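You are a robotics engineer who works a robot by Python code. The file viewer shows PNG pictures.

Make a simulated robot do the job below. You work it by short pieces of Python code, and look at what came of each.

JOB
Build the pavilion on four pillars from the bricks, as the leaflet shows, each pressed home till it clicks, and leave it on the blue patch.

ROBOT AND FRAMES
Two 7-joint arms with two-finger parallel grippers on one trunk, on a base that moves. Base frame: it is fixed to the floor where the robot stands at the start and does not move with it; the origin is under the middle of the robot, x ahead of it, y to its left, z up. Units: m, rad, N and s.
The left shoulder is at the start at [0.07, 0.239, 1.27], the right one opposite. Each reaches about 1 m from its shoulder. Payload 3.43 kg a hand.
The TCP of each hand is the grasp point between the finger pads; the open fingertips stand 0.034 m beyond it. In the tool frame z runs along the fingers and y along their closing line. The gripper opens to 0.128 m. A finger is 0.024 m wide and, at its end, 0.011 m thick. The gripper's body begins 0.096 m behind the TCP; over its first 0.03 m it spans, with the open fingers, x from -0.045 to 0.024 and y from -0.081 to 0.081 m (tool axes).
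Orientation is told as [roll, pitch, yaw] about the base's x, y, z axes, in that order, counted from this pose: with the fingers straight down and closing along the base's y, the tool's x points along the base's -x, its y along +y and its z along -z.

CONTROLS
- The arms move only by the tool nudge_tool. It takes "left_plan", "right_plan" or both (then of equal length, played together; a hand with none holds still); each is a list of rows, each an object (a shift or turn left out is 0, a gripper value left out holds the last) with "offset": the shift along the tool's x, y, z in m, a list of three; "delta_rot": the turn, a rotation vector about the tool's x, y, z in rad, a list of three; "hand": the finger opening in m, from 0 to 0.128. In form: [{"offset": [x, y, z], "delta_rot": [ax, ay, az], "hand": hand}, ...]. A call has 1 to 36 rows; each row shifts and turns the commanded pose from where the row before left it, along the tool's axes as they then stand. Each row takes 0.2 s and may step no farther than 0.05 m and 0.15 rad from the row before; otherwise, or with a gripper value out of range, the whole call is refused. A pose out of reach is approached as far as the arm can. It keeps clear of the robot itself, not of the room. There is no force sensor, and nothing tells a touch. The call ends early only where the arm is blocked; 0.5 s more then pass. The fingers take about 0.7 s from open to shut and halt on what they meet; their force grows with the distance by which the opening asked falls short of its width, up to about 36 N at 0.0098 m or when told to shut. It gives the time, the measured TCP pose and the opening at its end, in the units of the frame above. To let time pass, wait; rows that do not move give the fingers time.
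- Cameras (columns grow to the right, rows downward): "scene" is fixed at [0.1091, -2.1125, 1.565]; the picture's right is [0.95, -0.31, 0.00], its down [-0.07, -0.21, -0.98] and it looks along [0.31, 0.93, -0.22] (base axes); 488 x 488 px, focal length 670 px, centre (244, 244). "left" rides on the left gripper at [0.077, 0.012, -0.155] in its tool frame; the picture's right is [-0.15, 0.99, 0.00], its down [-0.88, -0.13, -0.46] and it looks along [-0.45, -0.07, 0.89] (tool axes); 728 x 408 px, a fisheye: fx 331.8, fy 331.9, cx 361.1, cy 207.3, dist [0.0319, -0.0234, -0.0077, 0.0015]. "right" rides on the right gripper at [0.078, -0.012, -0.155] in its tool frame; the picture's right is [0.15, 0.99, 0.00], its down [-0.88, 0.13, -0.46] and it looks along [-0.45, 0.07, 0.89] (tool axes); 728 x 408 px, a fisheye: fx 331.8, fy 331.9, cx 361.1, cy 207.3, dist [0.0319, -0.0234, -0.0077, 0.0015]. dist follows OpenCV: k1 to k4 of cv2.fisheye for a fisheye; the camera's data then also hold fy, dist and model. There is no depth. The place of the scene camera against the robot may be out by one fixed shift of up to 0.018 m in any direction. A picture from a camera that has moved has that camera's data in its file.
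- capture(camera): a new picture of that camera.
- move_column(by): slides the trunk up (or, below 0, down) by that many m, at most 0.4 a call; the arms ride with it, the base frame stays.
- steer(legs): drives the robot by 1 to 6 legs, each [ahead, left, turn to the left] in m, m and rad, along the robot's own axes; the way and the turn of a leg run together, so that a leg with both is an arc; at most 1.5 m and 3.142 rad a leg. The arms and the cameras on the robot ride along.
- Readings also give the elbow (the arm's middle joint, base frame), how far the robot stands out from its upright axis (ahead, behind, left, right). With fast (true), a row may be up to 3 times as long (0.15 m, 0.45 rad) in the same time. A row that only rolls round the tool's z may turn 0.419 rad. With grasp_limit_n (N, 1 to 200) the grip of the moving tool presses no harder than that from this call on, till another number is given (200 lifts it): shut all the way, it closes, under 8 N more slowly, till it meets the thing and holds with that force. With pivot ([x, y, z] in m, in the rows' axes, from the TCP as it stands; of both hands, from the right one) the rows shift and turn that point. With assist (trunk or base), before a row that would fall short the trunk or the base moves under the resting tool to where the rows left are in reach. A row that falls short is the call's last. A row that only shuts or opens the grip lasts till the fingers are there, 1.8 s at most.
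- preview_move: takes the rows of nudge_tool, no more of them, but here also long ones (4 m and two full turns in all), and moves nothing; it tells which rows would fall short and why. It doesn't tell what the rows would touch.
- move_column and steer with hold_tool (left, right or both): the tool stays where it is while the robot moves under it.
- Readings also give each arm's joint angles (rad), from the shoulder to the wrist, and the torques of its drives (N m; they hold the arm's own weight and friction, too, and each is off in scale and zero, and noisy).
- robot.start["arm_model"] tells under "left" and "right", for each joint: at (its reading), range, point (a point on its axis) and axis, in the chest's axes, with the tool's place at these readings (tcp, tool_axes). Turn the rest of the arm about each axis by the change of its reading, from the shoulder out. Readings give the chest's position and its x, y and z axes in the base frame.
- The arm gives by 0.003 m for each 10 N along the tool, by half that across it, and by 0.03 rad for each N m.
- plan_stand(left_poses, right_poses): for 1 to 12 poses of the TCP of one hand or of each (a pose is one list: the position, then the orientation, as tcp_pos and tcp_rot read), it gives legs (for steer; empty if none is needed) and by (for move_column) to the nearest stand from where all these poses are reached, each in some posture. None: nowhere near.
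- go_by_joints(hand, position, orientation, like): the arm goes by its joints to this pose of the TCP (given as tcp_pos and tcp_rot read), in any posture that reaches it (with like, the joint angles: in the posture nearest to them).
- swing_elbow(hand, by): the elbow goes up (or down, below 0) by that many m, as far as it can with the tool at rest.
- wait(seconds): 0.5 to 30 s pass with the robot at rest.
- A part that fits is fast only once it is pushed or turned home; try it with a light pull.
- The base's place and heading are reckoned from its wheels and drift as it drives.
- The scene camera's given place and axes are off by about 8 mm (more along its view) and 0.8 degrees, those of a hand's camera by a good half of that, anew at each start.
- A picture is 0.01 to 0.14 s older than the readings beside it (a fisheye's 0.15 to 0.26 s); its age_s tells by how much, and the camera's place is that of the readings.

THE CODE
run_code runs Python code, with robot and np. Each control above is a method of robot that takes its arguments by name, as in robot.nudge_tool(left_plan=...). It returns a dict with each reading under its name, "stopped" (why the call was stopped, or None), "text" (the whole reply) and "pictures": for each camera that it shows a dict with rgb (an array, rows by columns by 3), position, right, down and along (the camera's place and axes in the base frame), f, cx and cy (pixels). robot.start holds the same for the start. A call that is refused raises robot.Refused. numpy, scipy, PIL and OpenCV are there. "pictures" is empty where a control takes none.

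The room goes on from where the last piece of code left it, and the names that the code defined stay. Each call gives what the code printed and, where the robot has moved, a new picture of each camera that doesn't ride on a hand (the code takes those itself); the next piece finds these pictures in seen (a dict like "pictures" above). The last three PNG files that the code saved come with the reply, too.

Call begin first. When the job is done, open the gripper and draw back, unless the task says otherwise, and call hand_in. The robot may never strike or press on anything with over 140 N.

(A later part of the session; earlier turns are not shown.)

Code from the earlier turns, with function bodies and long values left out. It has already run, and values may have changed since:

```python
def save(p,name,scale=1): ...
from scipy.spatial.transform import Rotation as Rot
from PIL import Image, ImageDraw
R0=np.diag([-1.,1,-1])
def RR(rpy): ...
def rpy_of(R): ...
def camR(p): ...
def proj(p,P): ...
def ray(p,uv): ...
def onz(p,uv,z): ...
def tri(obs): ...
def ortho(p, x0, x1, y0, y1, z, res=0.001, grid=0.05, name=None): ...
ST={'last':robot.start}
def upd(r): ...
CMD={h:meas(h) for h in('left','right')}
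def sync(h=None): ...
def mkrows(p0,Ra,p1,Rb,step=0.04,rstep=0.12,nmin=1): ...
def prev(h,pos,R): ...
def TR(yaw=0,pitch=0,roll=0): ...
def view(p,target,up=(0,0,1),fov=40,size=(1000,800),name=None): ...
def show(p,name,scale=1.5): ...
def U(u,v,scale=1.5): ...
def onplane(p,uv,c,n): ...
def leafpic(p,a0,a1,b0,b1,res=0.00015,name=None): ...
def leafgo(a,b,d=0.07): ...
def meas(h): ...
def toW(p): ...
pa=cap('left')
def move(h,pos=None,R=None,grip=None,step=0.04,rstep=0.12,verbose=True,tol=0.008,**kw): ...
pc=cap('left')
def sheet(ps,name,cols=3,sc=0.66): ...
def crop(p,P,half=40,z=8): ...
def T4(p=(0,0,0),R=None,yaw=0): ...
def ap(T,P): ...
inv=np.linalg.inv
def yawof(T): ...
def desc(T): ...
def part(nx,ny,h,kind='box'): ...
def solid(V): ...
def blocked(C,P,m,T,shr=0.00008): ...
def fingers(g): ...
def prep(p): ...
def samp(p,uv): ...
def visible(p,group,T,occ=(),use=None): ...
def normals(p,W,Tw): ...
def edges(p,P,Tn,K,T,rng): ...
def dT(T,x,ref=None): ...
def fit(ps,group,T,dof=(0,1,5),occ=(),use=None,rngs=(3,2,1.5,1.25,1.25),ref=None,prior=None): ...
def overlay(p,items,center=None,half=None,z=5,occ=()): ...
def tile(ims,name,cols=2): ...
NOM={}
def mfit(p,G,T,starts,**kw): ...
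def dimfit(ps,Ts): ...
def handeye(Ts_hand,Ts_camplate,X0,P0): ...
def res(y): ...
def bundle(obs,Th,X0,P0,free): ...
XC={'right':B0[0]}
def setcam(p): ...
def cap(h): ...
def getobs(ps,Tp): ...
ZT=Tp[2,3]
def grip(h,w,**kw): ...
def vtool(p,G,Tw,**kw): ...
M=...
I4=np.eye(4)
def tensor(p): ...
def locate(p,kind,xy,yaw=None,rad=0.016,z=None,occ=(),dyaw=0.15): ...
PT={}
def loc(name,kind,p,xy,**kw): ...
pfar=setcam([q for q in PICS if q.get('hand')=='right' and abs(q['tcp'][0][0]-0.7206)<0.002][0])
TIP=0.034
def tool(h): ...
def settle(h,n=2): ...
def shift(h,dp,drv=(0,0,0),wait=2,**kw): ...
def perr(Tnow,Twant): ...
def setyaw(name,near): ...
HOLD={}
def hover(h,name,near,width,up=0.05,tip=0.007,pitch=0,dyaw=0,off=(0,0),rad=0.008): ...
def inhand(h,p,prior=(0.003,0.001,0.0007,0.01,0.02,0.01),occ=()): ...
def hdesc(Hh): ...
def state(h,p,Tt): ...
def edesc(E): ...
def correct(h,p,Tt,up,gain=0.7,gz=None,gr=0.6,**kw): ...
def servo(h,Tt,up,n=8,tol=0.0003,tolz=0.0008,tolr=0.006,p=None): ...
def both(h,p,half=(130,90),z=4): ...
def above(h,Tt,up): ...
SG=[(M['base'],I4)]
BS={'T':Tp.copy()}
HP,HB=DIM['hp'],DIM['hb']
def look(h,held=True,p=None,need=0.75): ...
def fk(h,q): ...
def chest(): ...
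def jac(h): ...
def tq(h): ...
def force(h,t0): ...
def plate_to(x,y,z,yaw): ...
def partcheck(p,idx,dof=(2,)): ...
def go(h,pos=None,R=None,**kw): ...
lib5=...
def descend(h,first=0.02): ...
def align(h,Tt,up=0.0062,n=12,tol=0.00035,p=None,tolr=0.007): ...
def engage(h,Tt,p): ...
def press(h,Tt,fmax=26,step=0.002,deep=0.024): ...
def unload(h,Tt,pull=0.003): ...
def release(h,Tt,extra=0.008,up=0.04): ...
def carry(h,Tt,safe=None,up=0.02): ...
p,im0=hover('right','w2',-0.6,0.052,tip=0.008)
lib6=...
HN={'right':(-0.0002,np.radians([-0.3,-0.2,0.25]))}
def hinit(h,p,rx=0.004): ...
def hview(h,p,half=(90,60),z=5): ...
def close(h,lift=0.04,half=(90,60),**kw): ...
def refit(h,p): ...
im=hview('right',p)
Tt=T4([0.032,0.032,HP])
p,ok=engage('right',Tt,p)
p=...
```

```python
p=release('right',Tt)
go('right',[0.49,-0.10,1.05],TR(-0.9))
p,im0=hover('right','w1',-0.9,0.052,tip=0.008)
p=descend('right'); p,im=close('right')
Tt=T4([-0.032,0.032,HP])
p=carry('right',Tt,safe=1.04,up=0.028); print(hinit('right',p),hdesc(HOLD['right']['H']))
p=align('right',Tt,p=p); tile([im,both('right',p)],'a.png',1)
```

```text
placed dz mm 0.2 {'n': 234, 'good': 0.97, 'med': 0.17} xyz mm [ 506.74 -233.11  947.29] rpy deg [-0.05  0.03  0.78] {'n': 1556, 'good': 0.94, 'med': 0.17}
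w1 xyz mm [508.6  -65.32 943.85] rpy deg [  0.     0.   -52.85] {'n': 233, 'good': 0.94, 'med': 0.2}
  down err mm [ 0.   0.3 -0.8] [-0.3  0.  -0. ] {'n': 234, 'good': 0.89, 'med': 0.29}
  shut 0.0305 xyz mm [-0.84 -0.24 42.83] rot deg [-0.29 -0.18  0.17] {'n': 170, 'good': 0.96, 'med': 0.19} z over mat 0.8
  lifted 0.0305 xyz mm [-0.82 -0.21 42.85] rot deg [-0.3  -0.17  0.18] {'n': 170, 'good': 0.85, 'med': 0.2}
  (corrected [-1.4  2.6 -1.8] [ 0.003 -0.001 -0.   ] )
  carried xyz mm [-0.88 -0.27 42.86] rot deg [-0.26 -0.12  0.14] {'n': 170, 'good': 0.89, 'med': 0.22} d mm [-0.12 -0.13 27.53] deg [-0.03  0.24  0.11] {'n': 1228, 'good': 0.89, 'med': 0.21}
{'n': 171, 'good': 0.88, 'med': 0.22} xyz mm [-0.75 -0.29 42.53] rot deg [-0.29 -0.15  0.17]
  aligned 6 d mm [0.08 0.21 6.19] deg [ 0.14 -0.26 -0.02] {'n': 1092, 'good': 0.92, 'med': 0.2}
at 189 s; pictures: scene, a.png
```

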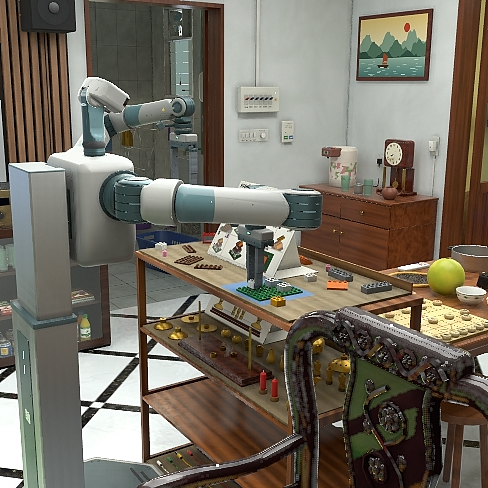

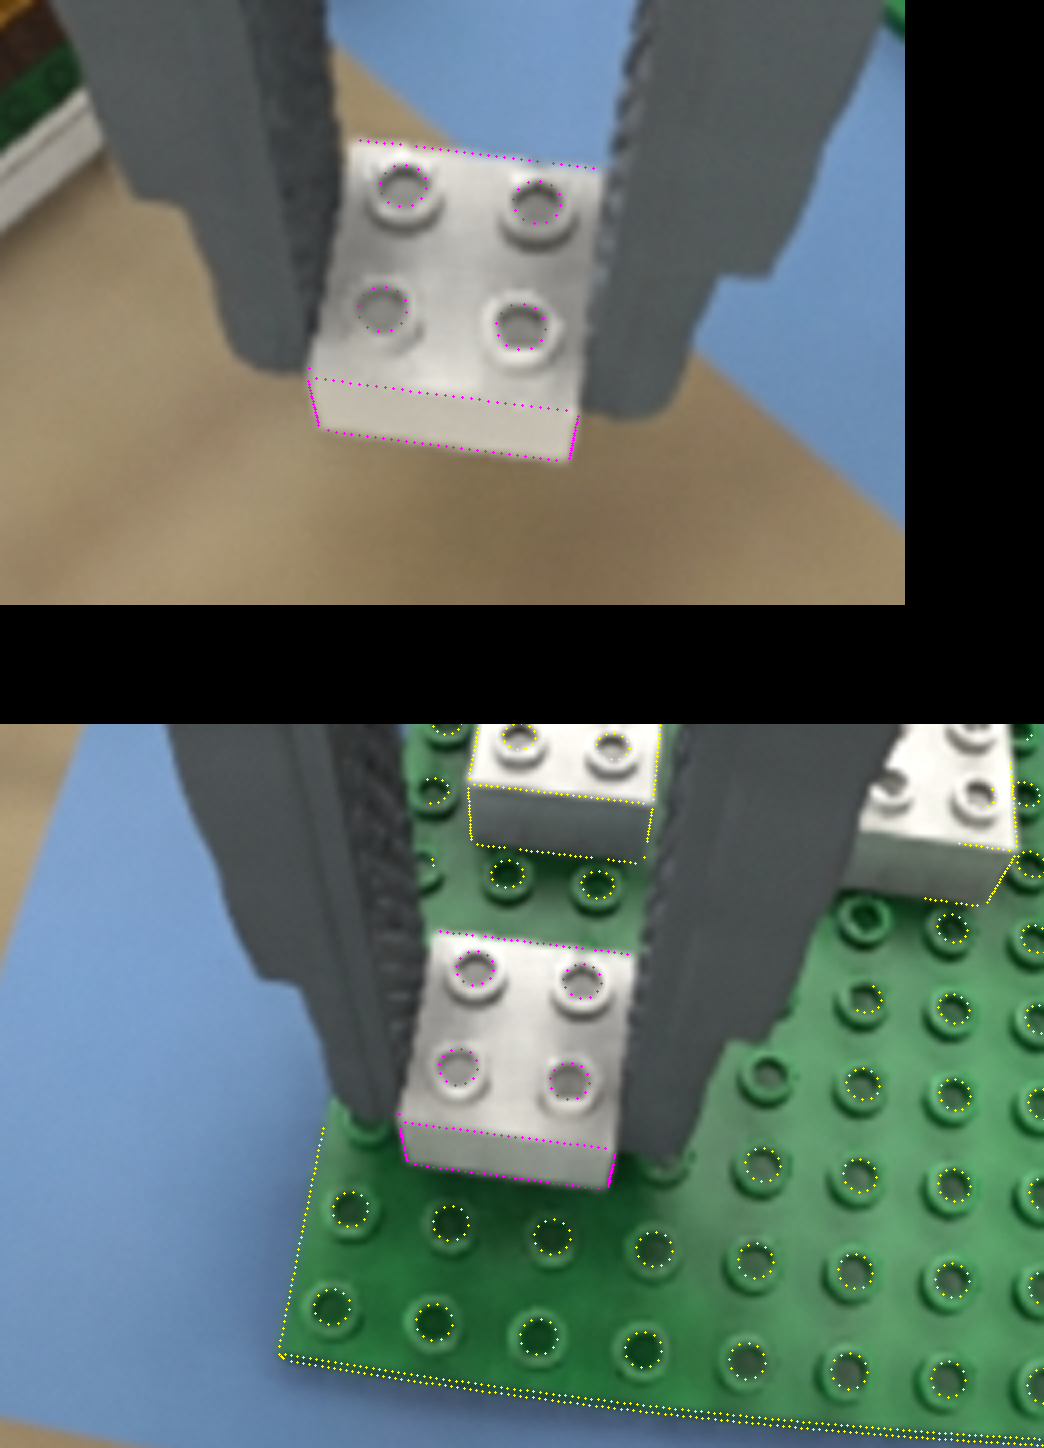

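```python
def insert(h,Tt,p,fmax=22,pull=0.003,**kw):
    p,ok=engage(h,Tt,p)
    if not ok: raise RuntimeError('not engaged')
    p,E=press(h,Tt,fmax=fmax,**kw)
    if E[2,3]>0.0013: raise RuntimeError('not home')
    return unload(h,Tt,pull)
p=insert('right',Tt,p); p=release('right',Tt)
go('right',[0.50,-0.12,1.12],TR(0))
go('left',[0.46,0.25,1.15],TR(0,0.0,-0.9))
q=cap('left'); v=view(q,[0.48,-0.12,1.25],fov=70,size=(1000,1000)); 
im=Image.fromarray(v['rgb']); d=ImageDraw.Draw(im); Tr=T4(*meas('right'))
for x in np.arange(-0.06,0.121,0.02):
    for z in np.arange(-0.30,0.04,0.02):
        u,w=proj(v,ap(Tr,[x,0,z])); d.ellipse([u-1.5,w-1.5,u+1.5,w+1.5],fill=(255,0,0) if abs(x)>1e-6 and abs(round(z*100)%10)>0 else (255,255,0))
im.save('a.png')
```

```text
cmd 4.7 d mm [-0.15  0.22  5.5 ] deg [ 0.18 -0.11 -0.02] F [-0.7  0.1  0.8] 0.9
  cmd 3.2 d mm [-0.32 -0.12  4.46] deg [ 0.13 -0.23  0.08] F [ 0.4 -0.3  2.6] 0.88
  cmd 1.7 d mm [-0.33 -0.12  4.17] deg [ 0.1  -0.3   0.09] F [ 0.5 -0.7  5.2] 0.89
  cmd -0.3 d mm [-0.31 -0.11  3.75] deg [0.19 0.06 0.06] F [-2.2  0.4  8.5] 0.91 slip [0.  0.  0.1] 0.99
  cmd -2.3 d mm [-0.36 -0.13  1.74] deg [ 0.17 -0.15  0.06] F [-0.1 -0.7  7.6] 0.9 slip [ 0.  -0.   0.1] 0.98
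  cmd -4.3 d mm [-0.35 -0.13  1.05] deg [ 0.18 -0.22  0.01] F [-0.2 -0.6 10.1] 0.91 slip [-0.  -0.   0.1] 0.99
  cmd -6.3 d mm [-0.33 -0.12  1.  ] deg [ 0.18 -0.26  0.02] F [-0.2 -1.7 15.3] 0.92 slip [-0.   0.   0.1] 0.97
  cmd -8.3 d mm [-0.34 -0.12  1.06] deg [ 0.2  -0.3   0.05] F [-1.1 -2.1 19.7] 0.93 slip [-0.   0.   0.1] 0.98
  cmd -10.3 d mm [-0.36 -0.1   1.07] deg [ 0.2  -0.23  0.06] F [-1.4 -2.5 24.3] 0.92 slip [ 0.  -0.   0.1] 0.98
  unloaded d mm [-0.37 -0.12  1.2 ] deg [ 0.18 -0.31  0.12] plate z 0.9432
  pulled   d mm [-0.32 -0.13  1.12] deg [ 0.15 -0.32  0.1 ] plate z 0.9465 [-0.2  0.  -1.1]
  placed dz mm 0.06 {'n': 234, 'good': 0.98, 'med': 0.18} xyz mm [ 507.25 -232.14  945.26] rpy deg [0.12 0.26 0.6 ] {'n': 1534, 'good': 0.89, 'med': 0.2}
  (corrected [3.7 0.3 2.4] [ 0.009  0.    -0.003] )
at 208 s; pictures: scene, a.png
```

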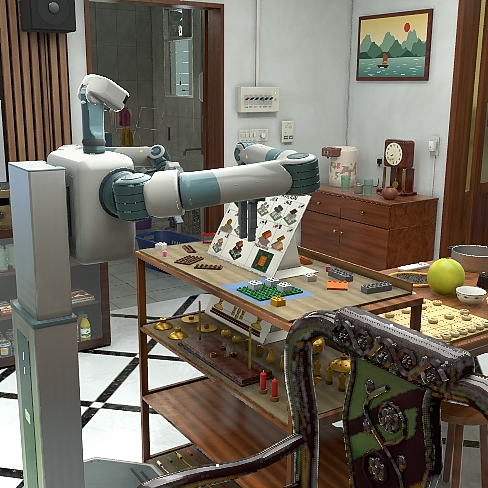

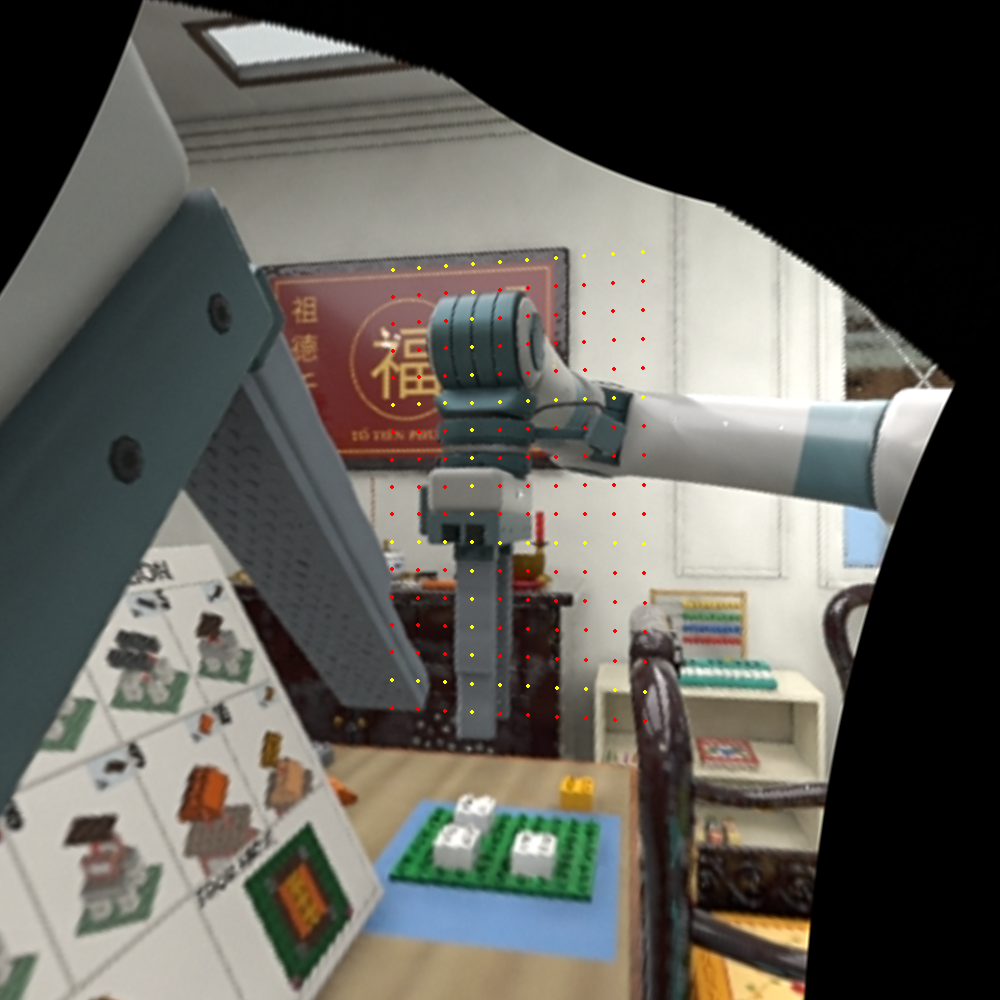

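```python
go('left',[0.48,0.30,1.2],TR(0))
print(onz(pfar,U(338,569),ZT),onz(pfar,U(391,357),ZT+0.002))
print(onplane(pfar,U(205,226),np.array([0.73,-0.137,1.2]),np.array([-0.017,1,0])))
print(onz(pa,U(549,438),1.21),onz(pa,U(1051,358),1.21), onz(pc,U(*((np.array([727,407])-proj(pc,[0.573,0.272,0.945])+.5)*1.5-.5)),ZT))
LEAF=np.array([(x-0.017*(y+0.14),y,z) for y in(-0.141,0.283) for x,z in[(0.579,ZT),(0.730,1.214),(0.742,1.214),(0.772,ZT)]])
LEQ=solid(LEAF)['eq']
RIM=solid([(x-0.017*(y+0.14),y,z) for y in(-0.48,0.48) for x in(0.868,0.89) for z in(ZT,ZT+0.03)])['eq']
def sd(eq,P): return (P@eq[:,:3].T+eq[:,3]).max(1)
def boxpts(x,y,z,n=(4,7,3)): return np.stack(np.meshgrid(np.linspace(*x,n[0]),np.linspace(*y,n[1]),np.linspace(*z,n[2])),-1).reshape(-1,3)
def clear(T,g=0.06):
    out={}
    B={'fing':np.vstack([boxpts((-.012,.012),(s*g/2,s*(g/2+0.011)),(0.005,0.034),(2,2,2)) for s in(1,-1)]+[boxpts((-.014,.014),(s*g/2,s*(g/2+0.02)),(-0.096,0.005),(2,2,5)) for s in(1,-1)]),
       'body':boxpts((-.045,.028),(-.083,.083),(-0.16,-0.096)),'cam':boxpts((0.03,0.1),(-.03,.03),(-0.18,-0.135)),'wrist':boxpts((-.04,.04),(-.04,.04),(-0.275,-0.16),(3,3,6))}
    for k,P in B.items(): out[k]=round(float(sd(LEQ,ap(T,P)).min()),3)
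    out['rim']=round(float(sd(RIM,ap(T,B['fing'])).min()),3)
    return out
def armclear(h,q=None,C=None):
    T,pts,ax=fk(h,ST['last'][h+'_joint angles'] if q is None else q); pts=ap(chest() if C is None else C,pts)
    s=np.linspace(0,1,25)[:,None]
    return dict(fore=round(float((sd(LEQ,pts[3]+(pts[5]-pts[3])*s)-(0.055-0.015*s[:,0])).min()),3),upper=round(float(sd(LEQ,pts[1]+(pts[3]-pts[1])*s).min()-0.06),3),elbow=np.round(pts[3],3))
y=setyaw('w3',-1.8); T=PT['w3'][1]
for pit in(0.2,0.3,0.4):
    W=T@T4([0,0,0.008],TR(0,pit))@T4([0,0,-TIP]); print(pit,[clear(dT(W,np.array([0,0,u,0,0,0]))) for u in(0,0.06)])
prev('right',W[:3,3]+[0,0,0.05],W[:3,:3])
```

```text
[ 0.5757 -0.1364  0.9439] [ 0.7713 -0.1392  0.9459]
[ 0.7317 -0.137   1.2065]
[0.7323 0.2812 1.21  ] [ 0.7234 -0.1459  1.21  ] [0.5734 0.2719 0.9439]
0.2 [{'fing': 0.038, 'body': 0.044, 'cam': -0.005, 'wrist': 0.049, 'rim': 0.133}, {'fing': 0.038, 'body': 0.051, 'cam': 0.003, 'wrist': 0.059, 'rim': 0.133}]
0.3 [{'fing': 0.038, 'body': 0.049, 'cam': 0.011, 'wrist': 0.068, 'rim': 0.134}, {'fing': 0.038, 'body': 0.057, 'cam': 0.018, 'wrist': 0.075, 'rim': 0.134}]
0.4 [{'fing': 0.038, 'body': 0.062, 'cam': 0.026, 'wrist': 0.087, 'rim': 0.135}, {'fing': 0.038, 'body': 0.069, 'cam': 0.034, 'wrist': 0.087, 'rim': 0.135}]
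every row is in reach
at 211 s; pictures: scene
```

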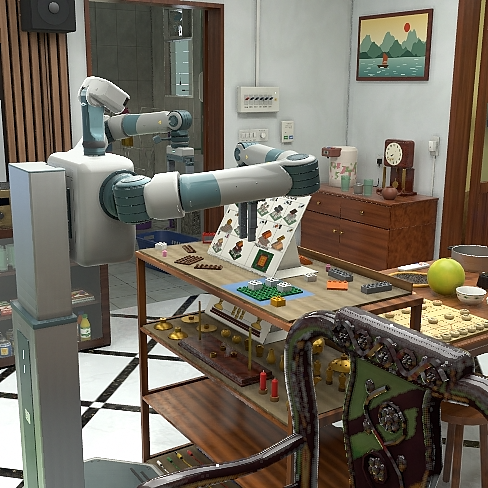

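```python
go('right',[0.54,-0.32,1.08],TR(-1.83,0.4))
go('right',[0.68,-0.29,1.05],TR(-1.83,0.4)); print(armclear('right'))
p,im0=hover('right','w3',-1.8,0.052,tip=0.004,pitch=0.4,up=0.035); print(armclear('right'),clear(p['Ttool'])); show(p,'r.png')
tile([im0],'a.png',1)
```

```text
{'fore': 0.198, 'upper': 0.322, 'elbow': array([ 0.363, -0.555,  1.263])}
w3 xyz mm [ 689.01 -200.33  943.85] rpy deg [   0.      0.   -105.08] {'n': 180, 'good': 0.89, 'med': 0.22}
{'fore': 0.12, 'upper': 0.29, 'elbow': array([ 0.396, -0.519,  1.248])} {'fing': 0.035, 'body': 0.066, 'cam': 0.028, 'wrist': 0.084, 'rim': 0.135}
at 219 s; pictures: scene, r.png, a.png
```

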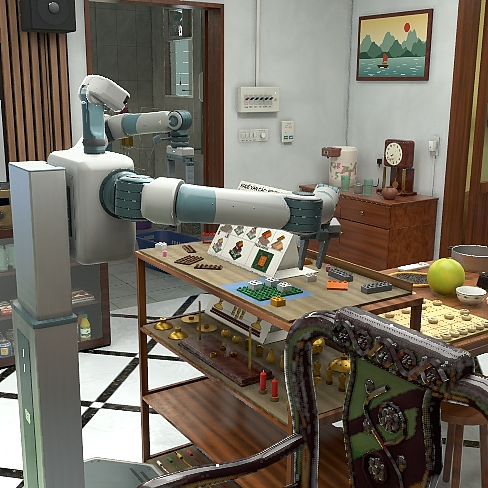

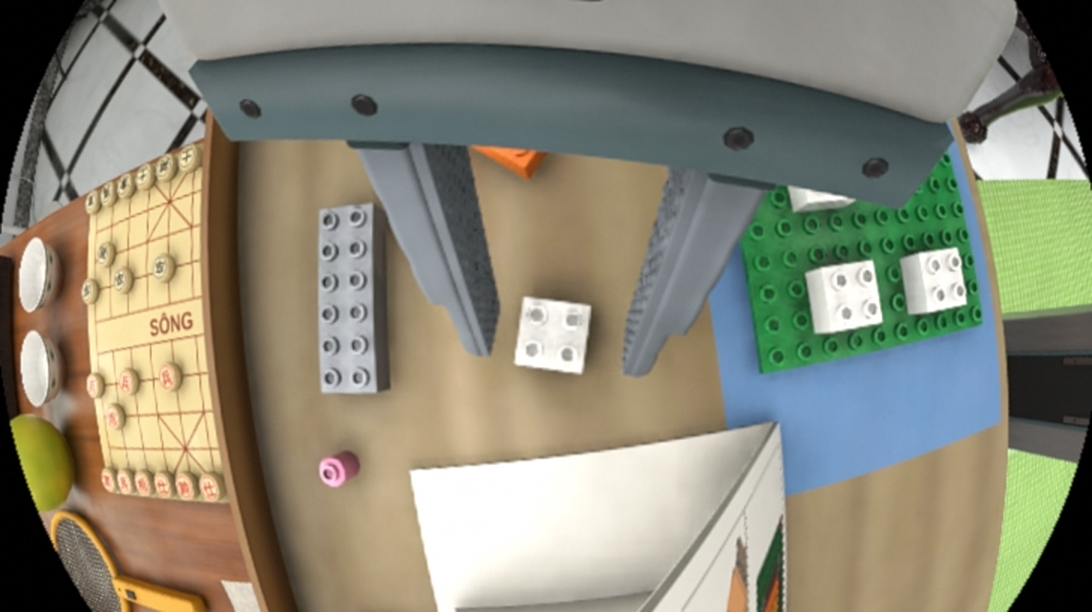

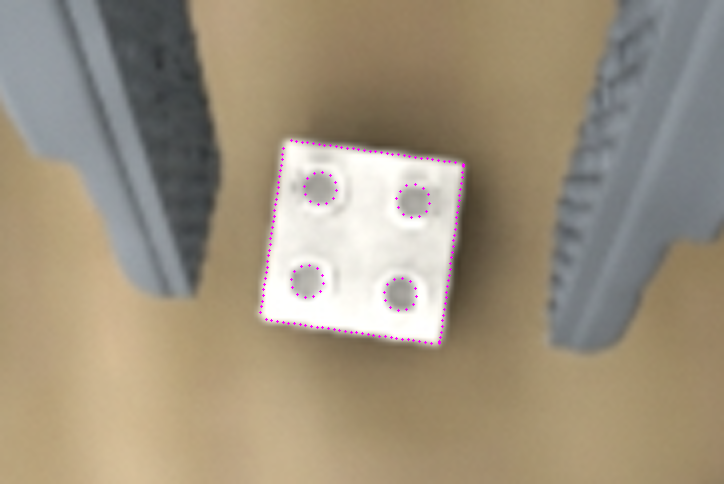

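```python
T,i=locate(p,'round',onz(p,U(333,470),ZT+0.022)[:2],rad=0.006); PT['k1']=('round',T); print('k1',desc(T),i)
T,i=locate(p,'b62',PT['g1'][1][:2,3],yaw=yawof(PT['g1'][1]),rad=0.006); PT['g1']=('b62',T); print('g1',desc(T),i)
def setdown(h,xy,yaw,safe=None,extra=0.014,up=0.045):
    H=HOLD[h]; Tw=T4([xy[0],xy[1],ZT],yaw=yaw); W=Tw@inv(H['H']); z=max(W[2,3]+0.02,CMD[h][0][2]) if safe is None else safe
    if z>CMD[h][0][2]+0.002: move(h,np.r_[CMD[h][0][:2],z],verbose=False)
    move(h,np.r_[W[:2,3],z],W[:3,:3],verbose=False); go(h,W[:3,3]+[0,0,0.008],W[:3,:3],step=0.02)
    p=cap(h); zz=(p['Ttool'][2,3]+p['tcp'][0][2])/2; t0=tq(h); shift(h,[0,0,W[2,3]-zz-0.001],step=0.004); F=force(h,t0)
    p=cap(h); Tn=p['Ttool']@H['H']; print('  set',desc(Tn),np.round(F,1))
    grip(h,min(0.128,ST['last'][h+'_grip_width']+extra)); settle(h); shift(h,[0,0,up],wait=3); p=cap(h); k=H['kind']
    T,i=locate(p,k,Tn[:2,3],yaw=yawof(Tn),rad=0.006,dyaw=0 if k=='round' else 0.1); PT[H['name']]=(k,T); print('  lies',desc(T),i); HOLD.pop(h)
    return p
p=descend('right'); p,im=close('right')
go('right',CMD['right'][0]+[0,-0.08,0.01])
p=setdown('right',(0.58,-0.37),-np.pi/2)
p,im0=hover('right','w3',0,0.052,tip=0.008)
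p=descend('right'); p,im=close('right'); tile([im0,im],'a.png',2)
```

```text
k1 xyz mm [ 810.93 -143.11  943.85] rpy deg [0. 0. 0.] {'n': 65, 'good': 1.0, 'med': 0.17}
g1 xyz mm [ 790.83 -231.29  943.85] rpy deg [ 0.    0.   85.69] {'n': 394, 'good': 0.99, 'med': 0.15}
  down err mm [ 0.3  0.2 -0.5] [ 0.1  0.1 -0.2] {'n': 172, 'good': 0.84, 'med': 0.3}
  shut 0.0309 xyz mm [-2.74 -0.13 40.59] rot deg [ -0.32 -23.04   0.34] {'n': 119, 'good': 0.95, 'med': 0.22} z over mat 1.0
  lifted 0.0309 xyz mm [-2.74 -0.03 40.8 ] rot deg [ -0.33 -23.04   0.39] {'n': 119, 'good': 0.94, 'med': 0.23}
  set xyz mm [ 577.2  -368.66  943.66] rpy deg [  0.23   0.13 -90.14] [-1.2 -0.6  5.2]
  lies xyz mm [ 578.17 -368.88  943.85] rpy deg [  0.    0.  -90.4] {'n': 172, 'good': 0.95, 'med': 0.2}
w3 xyz mm [ 577.56 -368.1   943.85] rpy deg [ 0.    0.   -0.35] {'n': 234, 'good': 0.96, 'med': 0.2}
  down err mm [ 0.2  0.2 -0.1] [-0.2 -0.  -0. ] {'n': 232, 'good': 1.0, 'med': 0.17}
  shut 0.0306 xyz mm [-0.14 -0.1  41.62] rot deg [-0.31 -0.27  0.21] {'n': 172, 'good': 0.97, 'med': 0.18} z over mat 0.8
  lifted 0.0306 xyz mm [-0.18 -0.11 41.78] rot deg [-0.31 -0.2   0.19] {'n': 172, 'good': 0.92, 'med': 0.19}
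at 245 s; pictures: scene, a.png
```

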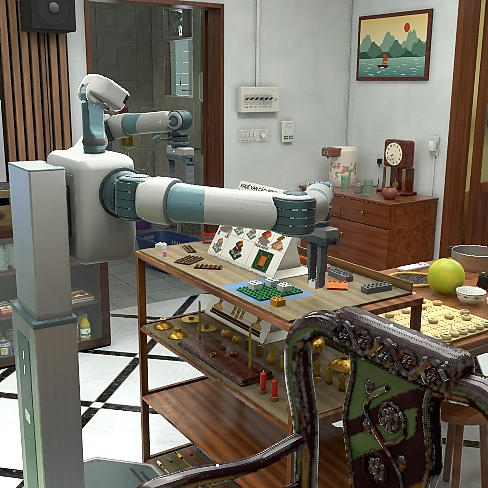

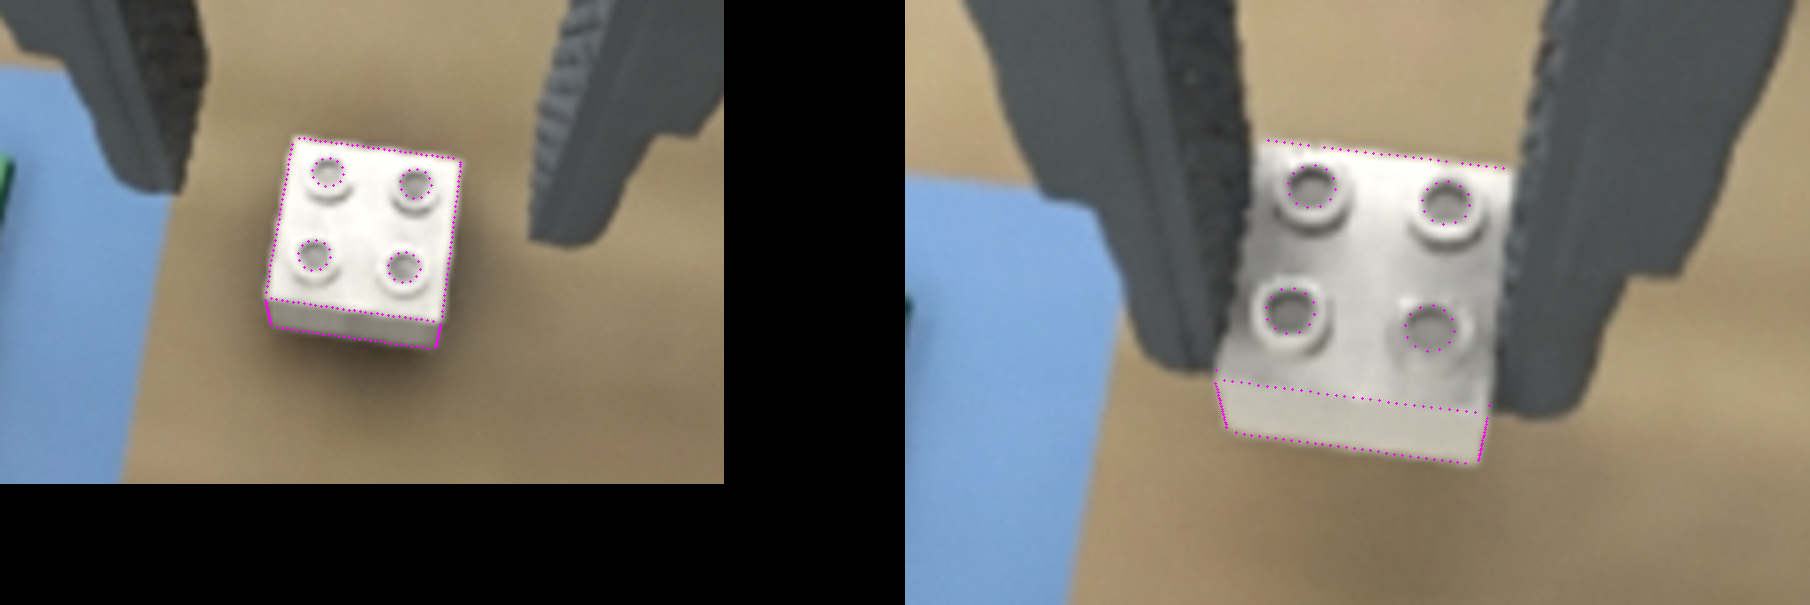

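```python
BIAS={'b22':0.00075}
_inhand=inhand
def inhand(h,p,**kw):
    H=HOLD[h]; b=BIAS.get(H['kind'],0); H0=H['H'].copy(); l=H0[:3,3]-XC[h][:3,3]; l*=b/l[2]
    H['H']=H0.copy(); H['H'][:3,3]-=l
    try: Hn,i=_inhand(h,p,**kw)
    finally: H['H']=H0
    Hn[:3,3]+=l; return Hn,i
Tt=T4([-0.032,-0.032,HP])
p=carry('right',Tt,safe=1.04,up=0.028); print(hinit('right',p),hdesc(HOLD['right']['H']))
p=align('right',Tt,p=p); p=insert('right',Tt,p); p=release('right',Tt); show(p,'r.png')
```

```text
carried xyz mm [-0.18 -0.14 41.8 ] rot deg [-0.31 -0.16  0.21] {'n': 172, 'good': 0.91, 'med': 0.18} d mm [-1.5   1.05 27.09] deg [ 0.16 -0.12  0.05] {'n': 1161, 'good': 0.87, 'med': 0.22}
{'n': 172, 'good': 0.9, 'med': 0.18} xyz mm [-0.23 -0.13 41.9 ] rot deg [-0.3  -0.18  0.24]
  aligned 5 d mm [-0.21  0.2   6.28] deg [ 0.   -0.13  0.04] {'n': 1096, 'good': 0.86, 'med': 0.21}
  cmd 4.8 d mm [0.74 0.16 5.68] deg [ 0.01 -0.12  0.04] F [ 0.1 -0.2  2.2] 0.89
  cmd 3.3 d mm [ 0.15 -0.15  4.13] deg [-0.01 -0.02  0.04] F [ 0.1 -0.1  1.6] 0.87
  cmd 1.8 d mm [0.23 0.05 3.2 ] deg [-0.04 -0.09  0.19] F [-0.2 -1.2  2.3] 0.88
  cmd 0.3 d mm [0.18 0.05 2.94] deg [-0.06 -0.19  0.17] F [ 0.6 -0.8  5.7] 0.89
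  cmd -1.7 d mm [0.15 0.04 2.68] deg [-0.06 -0.15  0.08] F [ 0.3 -1.6  9.3] 0.91 slip [ 0. -0.  0.] 0.99
  cmd -3.7 d mm [0.19 0.01 0.67] deg [-0.02 -0.17  0.11] F [ 0.2 -1.3 10.1] 0.88 slip [ 0. -0. -0.] 0.99
  cmd -5.7 d mm [ 0.21  0.04 -0.17] deg [ 0.17 -0.02  0.13] F [ 0.1 -2.  12.3] 0.9 slip [-0. -0. -0.] 0.99
  cmd -7.7 d mm [ 0.17  0.03 -0.19] deg [ 0.06 -0.09  0.15] F [-0.7 -2.1 16.2] 0.9 slip [ 0.  -0.  -0.1] 0.98
  cmd -9.7 d mm [ 0.19  0.03 -0.19] deg [ 0.03 -0.13  0.06] F [-1.  -2.7 20.4] 0.9 slip [-0.  -0.  -0.1] 0.97
  cmd -11.7 d mm [ 0.22  0.03 -0.21] deg [ 0.06 -0.22  0.09] F [-1.6 -3.1 24.8] 0.91 slip [-0. -0. -0.] 0.99
  unloaded d mm [ 0.21  0.03 -0.24] deg [0.05 0.01 0.21] plate z 0.9451
  pulled   d mm [ 0.2   0.02 -0.23] deg [0.01 0.01 0.21] plate z 0.9473 [ 1.  -0.1 -1.7]
  placed dz mm 0.15 {'n': 235, 'good': 1.0, 'med': 0.17} xyz mm [ 507.78 -233.33  947.  ] rpy deg [-0.17  0.15  0.47] {'n': 1558, 'good': 0.89, 'med': 0.22}
at 265 s; pictures: scene, r.png
```

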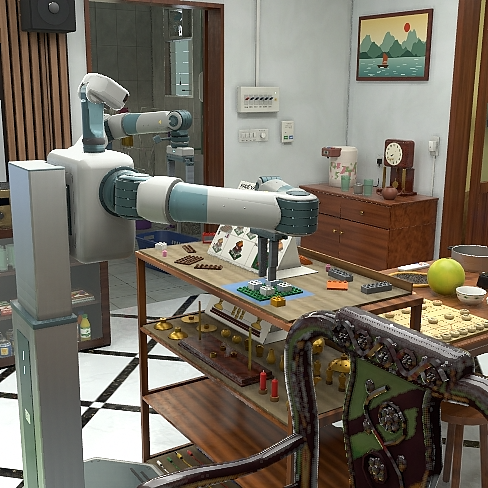

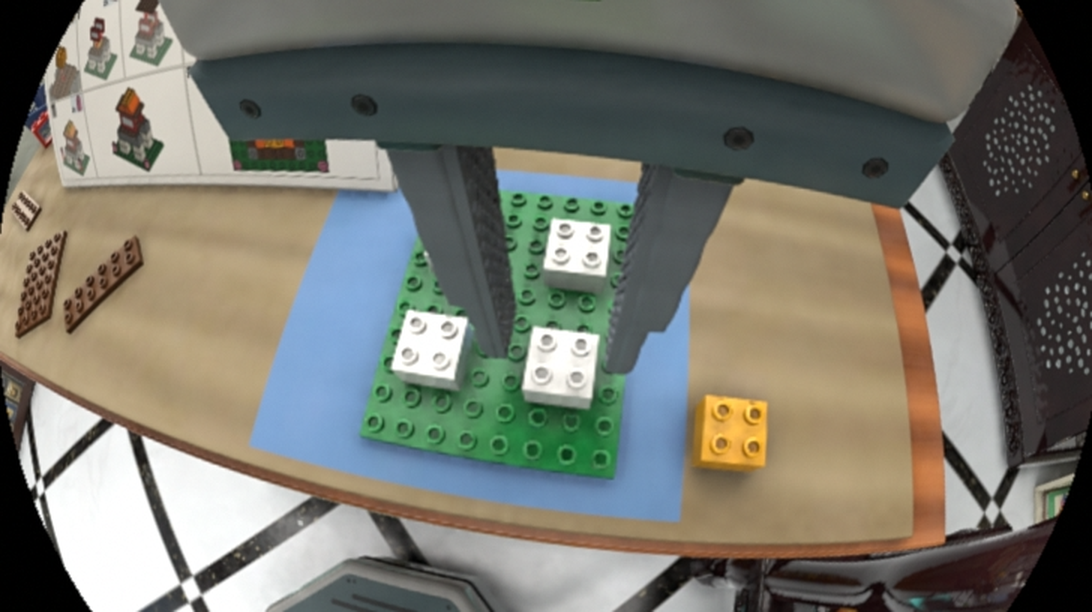

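```python
go('right',[0.50,-0.30,1.12],TR(0)); go('right',[0.55,-0.52,1.22],TR(-0.3))
go('left',[0.48,0.0,1.15],TR(-0.2),grip=0.128)
CALL=[]
for pos,ypr in [([0.52,-0.23,1.12],(0,0,0)),([0.52,-0.23,1.03],(0,0,0)),([0.52,-0.23,1.04],(-0.7,0,0)),([0.51,-0.23,1.06],(0,-0.3,0)),([0.53,-0.23,1.06],(0,0.2,0)),([0.52,-0.23,1.06],(0,0,-0.3)),([0.52,-0.25,1.06],(0,0,0.2)),([0.51,-0.23,1.04],(0.8,0,0)),([0.51,-0.22,1.04],(1.57,0,0)),([0.49,-0.23,1.04],(2.3,0,0)),([0.48,-0.24,1.04],(3.0,0,0))]:
    c=clear(T4(pos,TR(*ypr)),0.128); assert min(c.values())>0.02,c
    go('left',pos,TR(*ypr)); settle('left'); CALL.append(cap('left')); print(armclear('left'),ST['last']['left_joint angles'])
go('left',[0.50,-0.23,1.07],TR(1.5)); go('left',[0.50,-0.23,1.07],TR(0))
sheet(CALL,'a.png')
```

```text
(corrected [ 2.2 -1.5  3.1] [-0.008  0.004  0.003] )
{'fore': 0.218, 'upper': 0.257, 'elbow': array([0.458, 0.1  , 1.383])} [1.862, -0.248, -1.7, 1.286, -1.243, 1.463, -1.656]
{'fore': 0.175, 'upper': 0.226, 'elbow': array([0.466, 0.096, 1.336])} [1.749, -0.262, -1.806, 1.314, -1.33, 1.347, -1.625]
{'fore': 0.18, 'upper': 0.22, 'elbow': array([0.469, 0.101, 1.328])} [1.724, -0.25, -1.745, 1.316, -1.37, 1.403, -2.314]
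{'fore': 0.254, 'upper': 0.262, 'elbow': array([0.455, 0.093, 1.388])} [1.878, -0.269, -1.834, 1.555, -1.559, 1.295, -1.33]
{'fore': 0.138, 'upper': 0.217, 'elbow': array([0.468, 0.089, 1.32 ])} [1.698, -0.276, -1.703, 1.098, -1.189, 1.52, -1.81]
{'fore': 0.182, 'upper': 0.204, 'elbow': array([0.487, 0.172, 1.33 ])} [1.723, -0.077, -1.709, 1.531, -1.412, 1.126, -1.56]
  (corrected [-1.7 -1.1 -0.8] [ 0.025 -0.003  0.002] )
  (corrected [-1.  -0.3 -0.2] [ 0.022 -0.004 -0.006] )
{'fore': 0.189, 'upper': 0.224, 'elbow': array([0.447, 0.039, 1.296])} [1.655, -0.398, -1.587, 1.075, -1.497, 1.74, -1.672]
  (corrected [-0.4 -0.7  0.4] [ 0.017 -0.003 -0.005] )
{'fore': 0.191, 'upper': 0.191, 'elbow': array([0.475, 0.107, 1.28 ])} [1.609, -0.23, -1.571, 1.361, -1.541, 1.564, -0.761]
{'fore': 0.191, 'upper': 0.186, 'elbow': array([0.477, 0.118, 1.274])} [1.592, -0.209, -1.553, 1.393, -1.56, 1.585, 0.017]
{'fore': 0.195, 'upper': 0.19, 'elbow': array([0.475, 0.108, 1.276])} [1.597, -0.232, -1.559, 1.417, -1.552, 1.58, 0.799]
{'fore': 0.198, 'upper': 0.193, 'elbow': array([0.471, 0.099, 1.278])} [1.602, -0.255, -1.566, 1.414, -1.545, 1.573, 1.517]
at 316 s; pictures: scene, a.png
```

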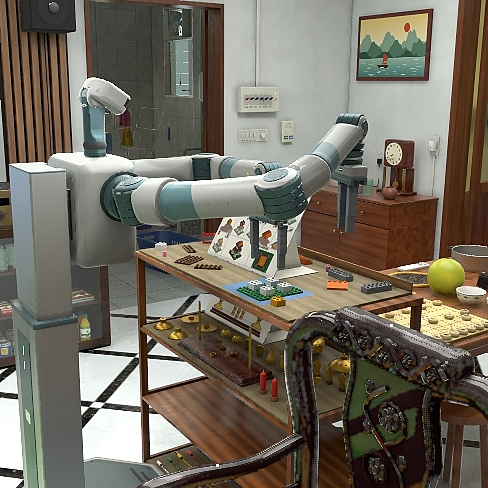

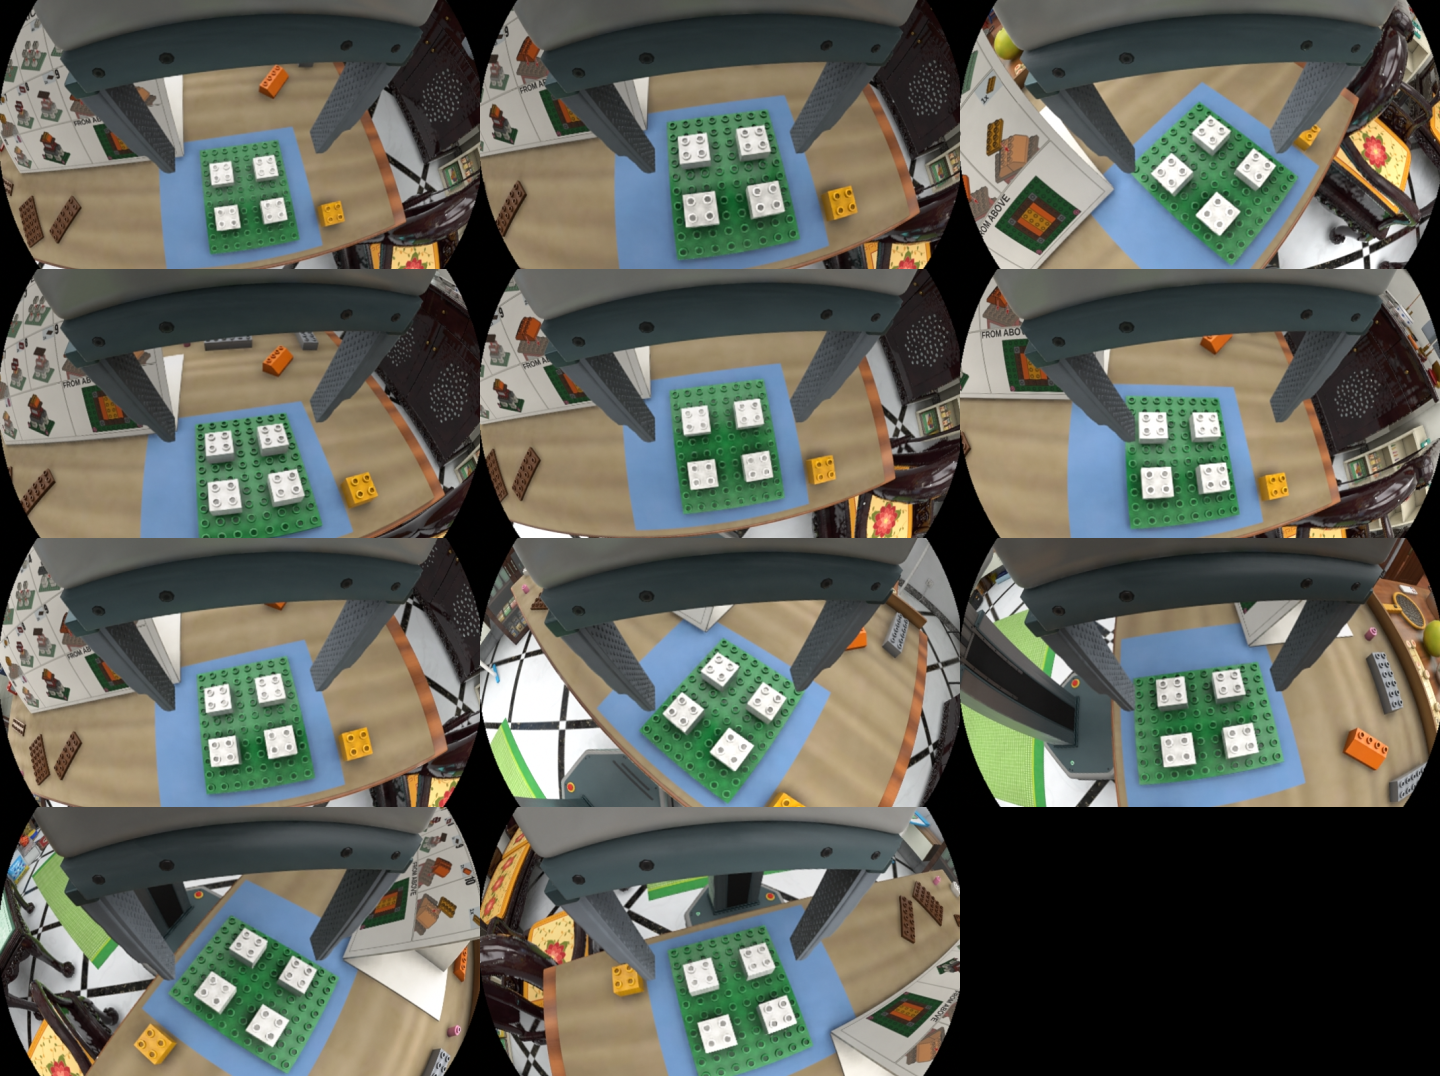

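```python
Ts=[inv(T4(*p['tcp']))@T4(p['position'],camR(p)) for p in CALL]
NOM['left']=T4(np.mean([t[:3,3] for t in Ts],0),Rot.from_matrix([t[:3,:3] for t in Ts]).mean().as_matrix()); XC['left']=NOM['left'].copy(); print(NOM['left'][:3,3])
for p in CALL: setcam(p)
Tb=BS['T'].copy(); FL=[]
for p in CALL:
    best=None
    for d in sorted([(a,b) for a in(-2,-1,0,1,2) for b in(-2,-1,0,1,2)],key=lambda t:np.hypot(*t)):
        T,i=fit(p,SG,dT(Tb,np.array([d[0]*.0025,d[1]*.0025,0,0,0,0])),dof=(0,1,5),rngs=(4,3)); T,i=fit(p,SG,T,dof=range(6),rngs=(3,2.5,1.5,1.25))
        if best is None or i['good']>best[1]['good']: best=(T,i)
        if i['good']>0.7: break
    print(desc(best[0]),best[1]); FL.append(best[0])
Tcam=[T4(p['position'],camR(p)) for p in CALL]
Xl,Pl=handeye([p['Ttool'] for p in CALL],[inv(a)@b for a,b in zip(Tcam,FL)],NOM['left'],Tb); print(desc(Tb))
```

```text
[ 0.0775  0.0117 -0.1547]
xyz mm [ 502.61 -235.12  948.91] rpy deg [-0.04  0.04 -0.18] {'n': 2452, 'good': 0.81, 'med': 0.22}
xyz mm [ 502.25 -233.89  948.34] rpy deg [ 0.13  0.24 -0.2 ] {'n': 2400, 'good': 0.89, 'med': 0.21}
xyz mm [ 501.67 -230.84  949.09] rpy deg [ 0.15  0.19 -0.24] {'n': 2311, 'good': 0.9, 'med': 0.19}
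xyz mm [ 500.51 -234.95  947.45] rpy deg [ 0.03  0.31 -0.19] {'n': 2223, 'good': 0.91, 'med': 0.19}
xyz mm [ 504.   -234.4   948.42] rpy deg [-0.07  0.23 -0.28] {'n': 2375, 'good': 0.88, 'med': 0.21}
xyz mm [ 502.74 -234.22  949.86] rpy deg [-0.    0.03 -0.19] {'n': 2320, 'good': 0.87, 'med': 0.21}
xyz mm [ 503.01 -235.76  948.14] rpy deg [ 0.06  0.24 -0.07] {'n': 2332, 'good': 0.85, 'med': 0.2}
xyz mm [ 505.5  -237.39  947.85] rpy deg [-0.19  0.2  -0.22] {'n': 2277, 'good': 0.87, 'med': 0.19}
xyz mm [ 508.76 -237.58  948.57] rpy deg [-0.27  0.2  -0.16] {'n': 2399, 'good': 0.85, 'med': 0.23}
xyz mm [ 511.63 -234.5   947.63] rpy deg [-0.19  0.07 -0.22] {'n': 2500, 'good': 0.88, 'med': 0.22}
xyz mm [ 511.57 -230.72  948.16] rpy deg [-0.25 -0.04 -0.07] {'n': 2164, 'good': 0.94, 'med': 0.2}
[[ 0.36 -0.39  0.45 -0.16 -0.57  0.03]
 [-0.21  0.99 -0.12  0.43  0.1  -0.06]
 [-0.34  0.58  0.63  0.26  0.29 -0.2 ]
 [-0.67 -0.25  0.44 -0.17  0.37 -0.14]
 [ 0.54  0.46 -0.83 -0.09  0.08 -0.27]
 [ 0.15 -0.91  0.87 -0.03 -0.34  0.1 ]
 [ 0.6  -0.07  0.17  0.2  -0.02  0.31]
 [ 0.07 -0.02 -0.59 -0.26 -0.11 -0.12]
 [-0.39 -0.55  0.1  -0.19  0.12  0.09]
 [-0.   -0.1  -0.8   0.2   0.06 -0.12]
 [-0.12  0.27 -0.32 -0.17  0.03  0.39]]
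rms [0.3802 0.5199 0.5534 0.2181 0.2545 0.1982]
corr [-0.0038  0.0025  0.005   0.0017 -0.0023 -0.0042]
xyz mm [ 506.91 -232.56  943.62] rpy deg [-0.09  0.07  0.05]
xyz mm [ 507.78 -233.33  943.85] rpy deg [0.   0.   0.47]
at 316 s; pictures: none, as the robot has not moved
```

```python
XC['left']=T4(yaw=np.radians(-0.4))@Xl
go('left',[0.48,0.10,1.10],TR(0)); p1=cap('left')
go('left',[0.53,0.36,1.10],TR(0)); p2=cap('left')
go('left',[0.74,0.41,1.12],TR(0)); p3=cap('left'); print(clear(p3['Ttool'],0.128),armclear('left'))
ims=[loc('pa','p26',p1,(0.475,0.095)),loc('pr','p64',p1,(0.465,0.215)),loc('k2','round',p2,(0.42,0.325)),loc('w5','b22',p2,(0.465,0.44)),loc('pb','p26',p2,(0.545,0.365)),
 loc('yp','p24',p3,(0.66,0.342)),loc('r1','win',p3,(0.675,0.425)),loc('w6','b22',p3,(0.755,0.35)),loc('w7','b22',p3,(0.83,0.378))]
tile(ims,'a.png',3); show(p3,'l.png')
```

```text
{'fing': 0.044, 'body': 0.045, 'cam': 0.098, 'wrist': 0.088, 'rim': 0.112} {'fore': 0.095, 'upper': 0.248, 'elbow': array([0.412, 0.491, 1.296])}
pa xyz mm [479.88 100.35 943.85] rpy deg [ 0.   0.  47.7] {'n': 528, 'good': 0.59, 'med': 0.3}
pr xyz mm [467.65 218.42 943.85] rpy deg [ 0.    0.   29.28] {'n': 676, 'good': 0.77, 'med': 0.23}
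k2 xyz mm [425.6  326.67 943.85] rpy deg [0. 0. 0.] {'n': 72, 'good': 0.89, 'med': 0.14}
w5 xyz mm [464.1  437.8  943.85] rpy deg [ 0.   0.  31.5] {'n': 279, 'good': 0.79, 'med': 0.15}
pb xyz mm [548.2  364.89 943.85] rpy deg [  0.     0.   166.13] {'n': 494, 'good': 0.77, 'med': 0.26}
yp xyz mm [658.82 341.73 943.85] rpy deg [ 0.    0.   68.47] {'n': 352, 'good': 0.81, 'med': 0.21}
r1 xyz mm [675.56 424.1  943.85] rpy deg [  0.     0.   148.24] {'n': 215, 'good': 0.93, 'med': 0.16}
w6 xyz mm [753.95 346.43 943.85] rpy deg [ 0.    0.   58.15] {'n': 279, 'good': 0.97, 'med': 0.16}
w7 xyz mm [829.96 375.44 943.85] rpy deg [ 0.    0.   10.64] {'n': 274, 'good': 0.91, 'med': 0.21}
at 325 s; pictures: scene, a.png, l.png
```

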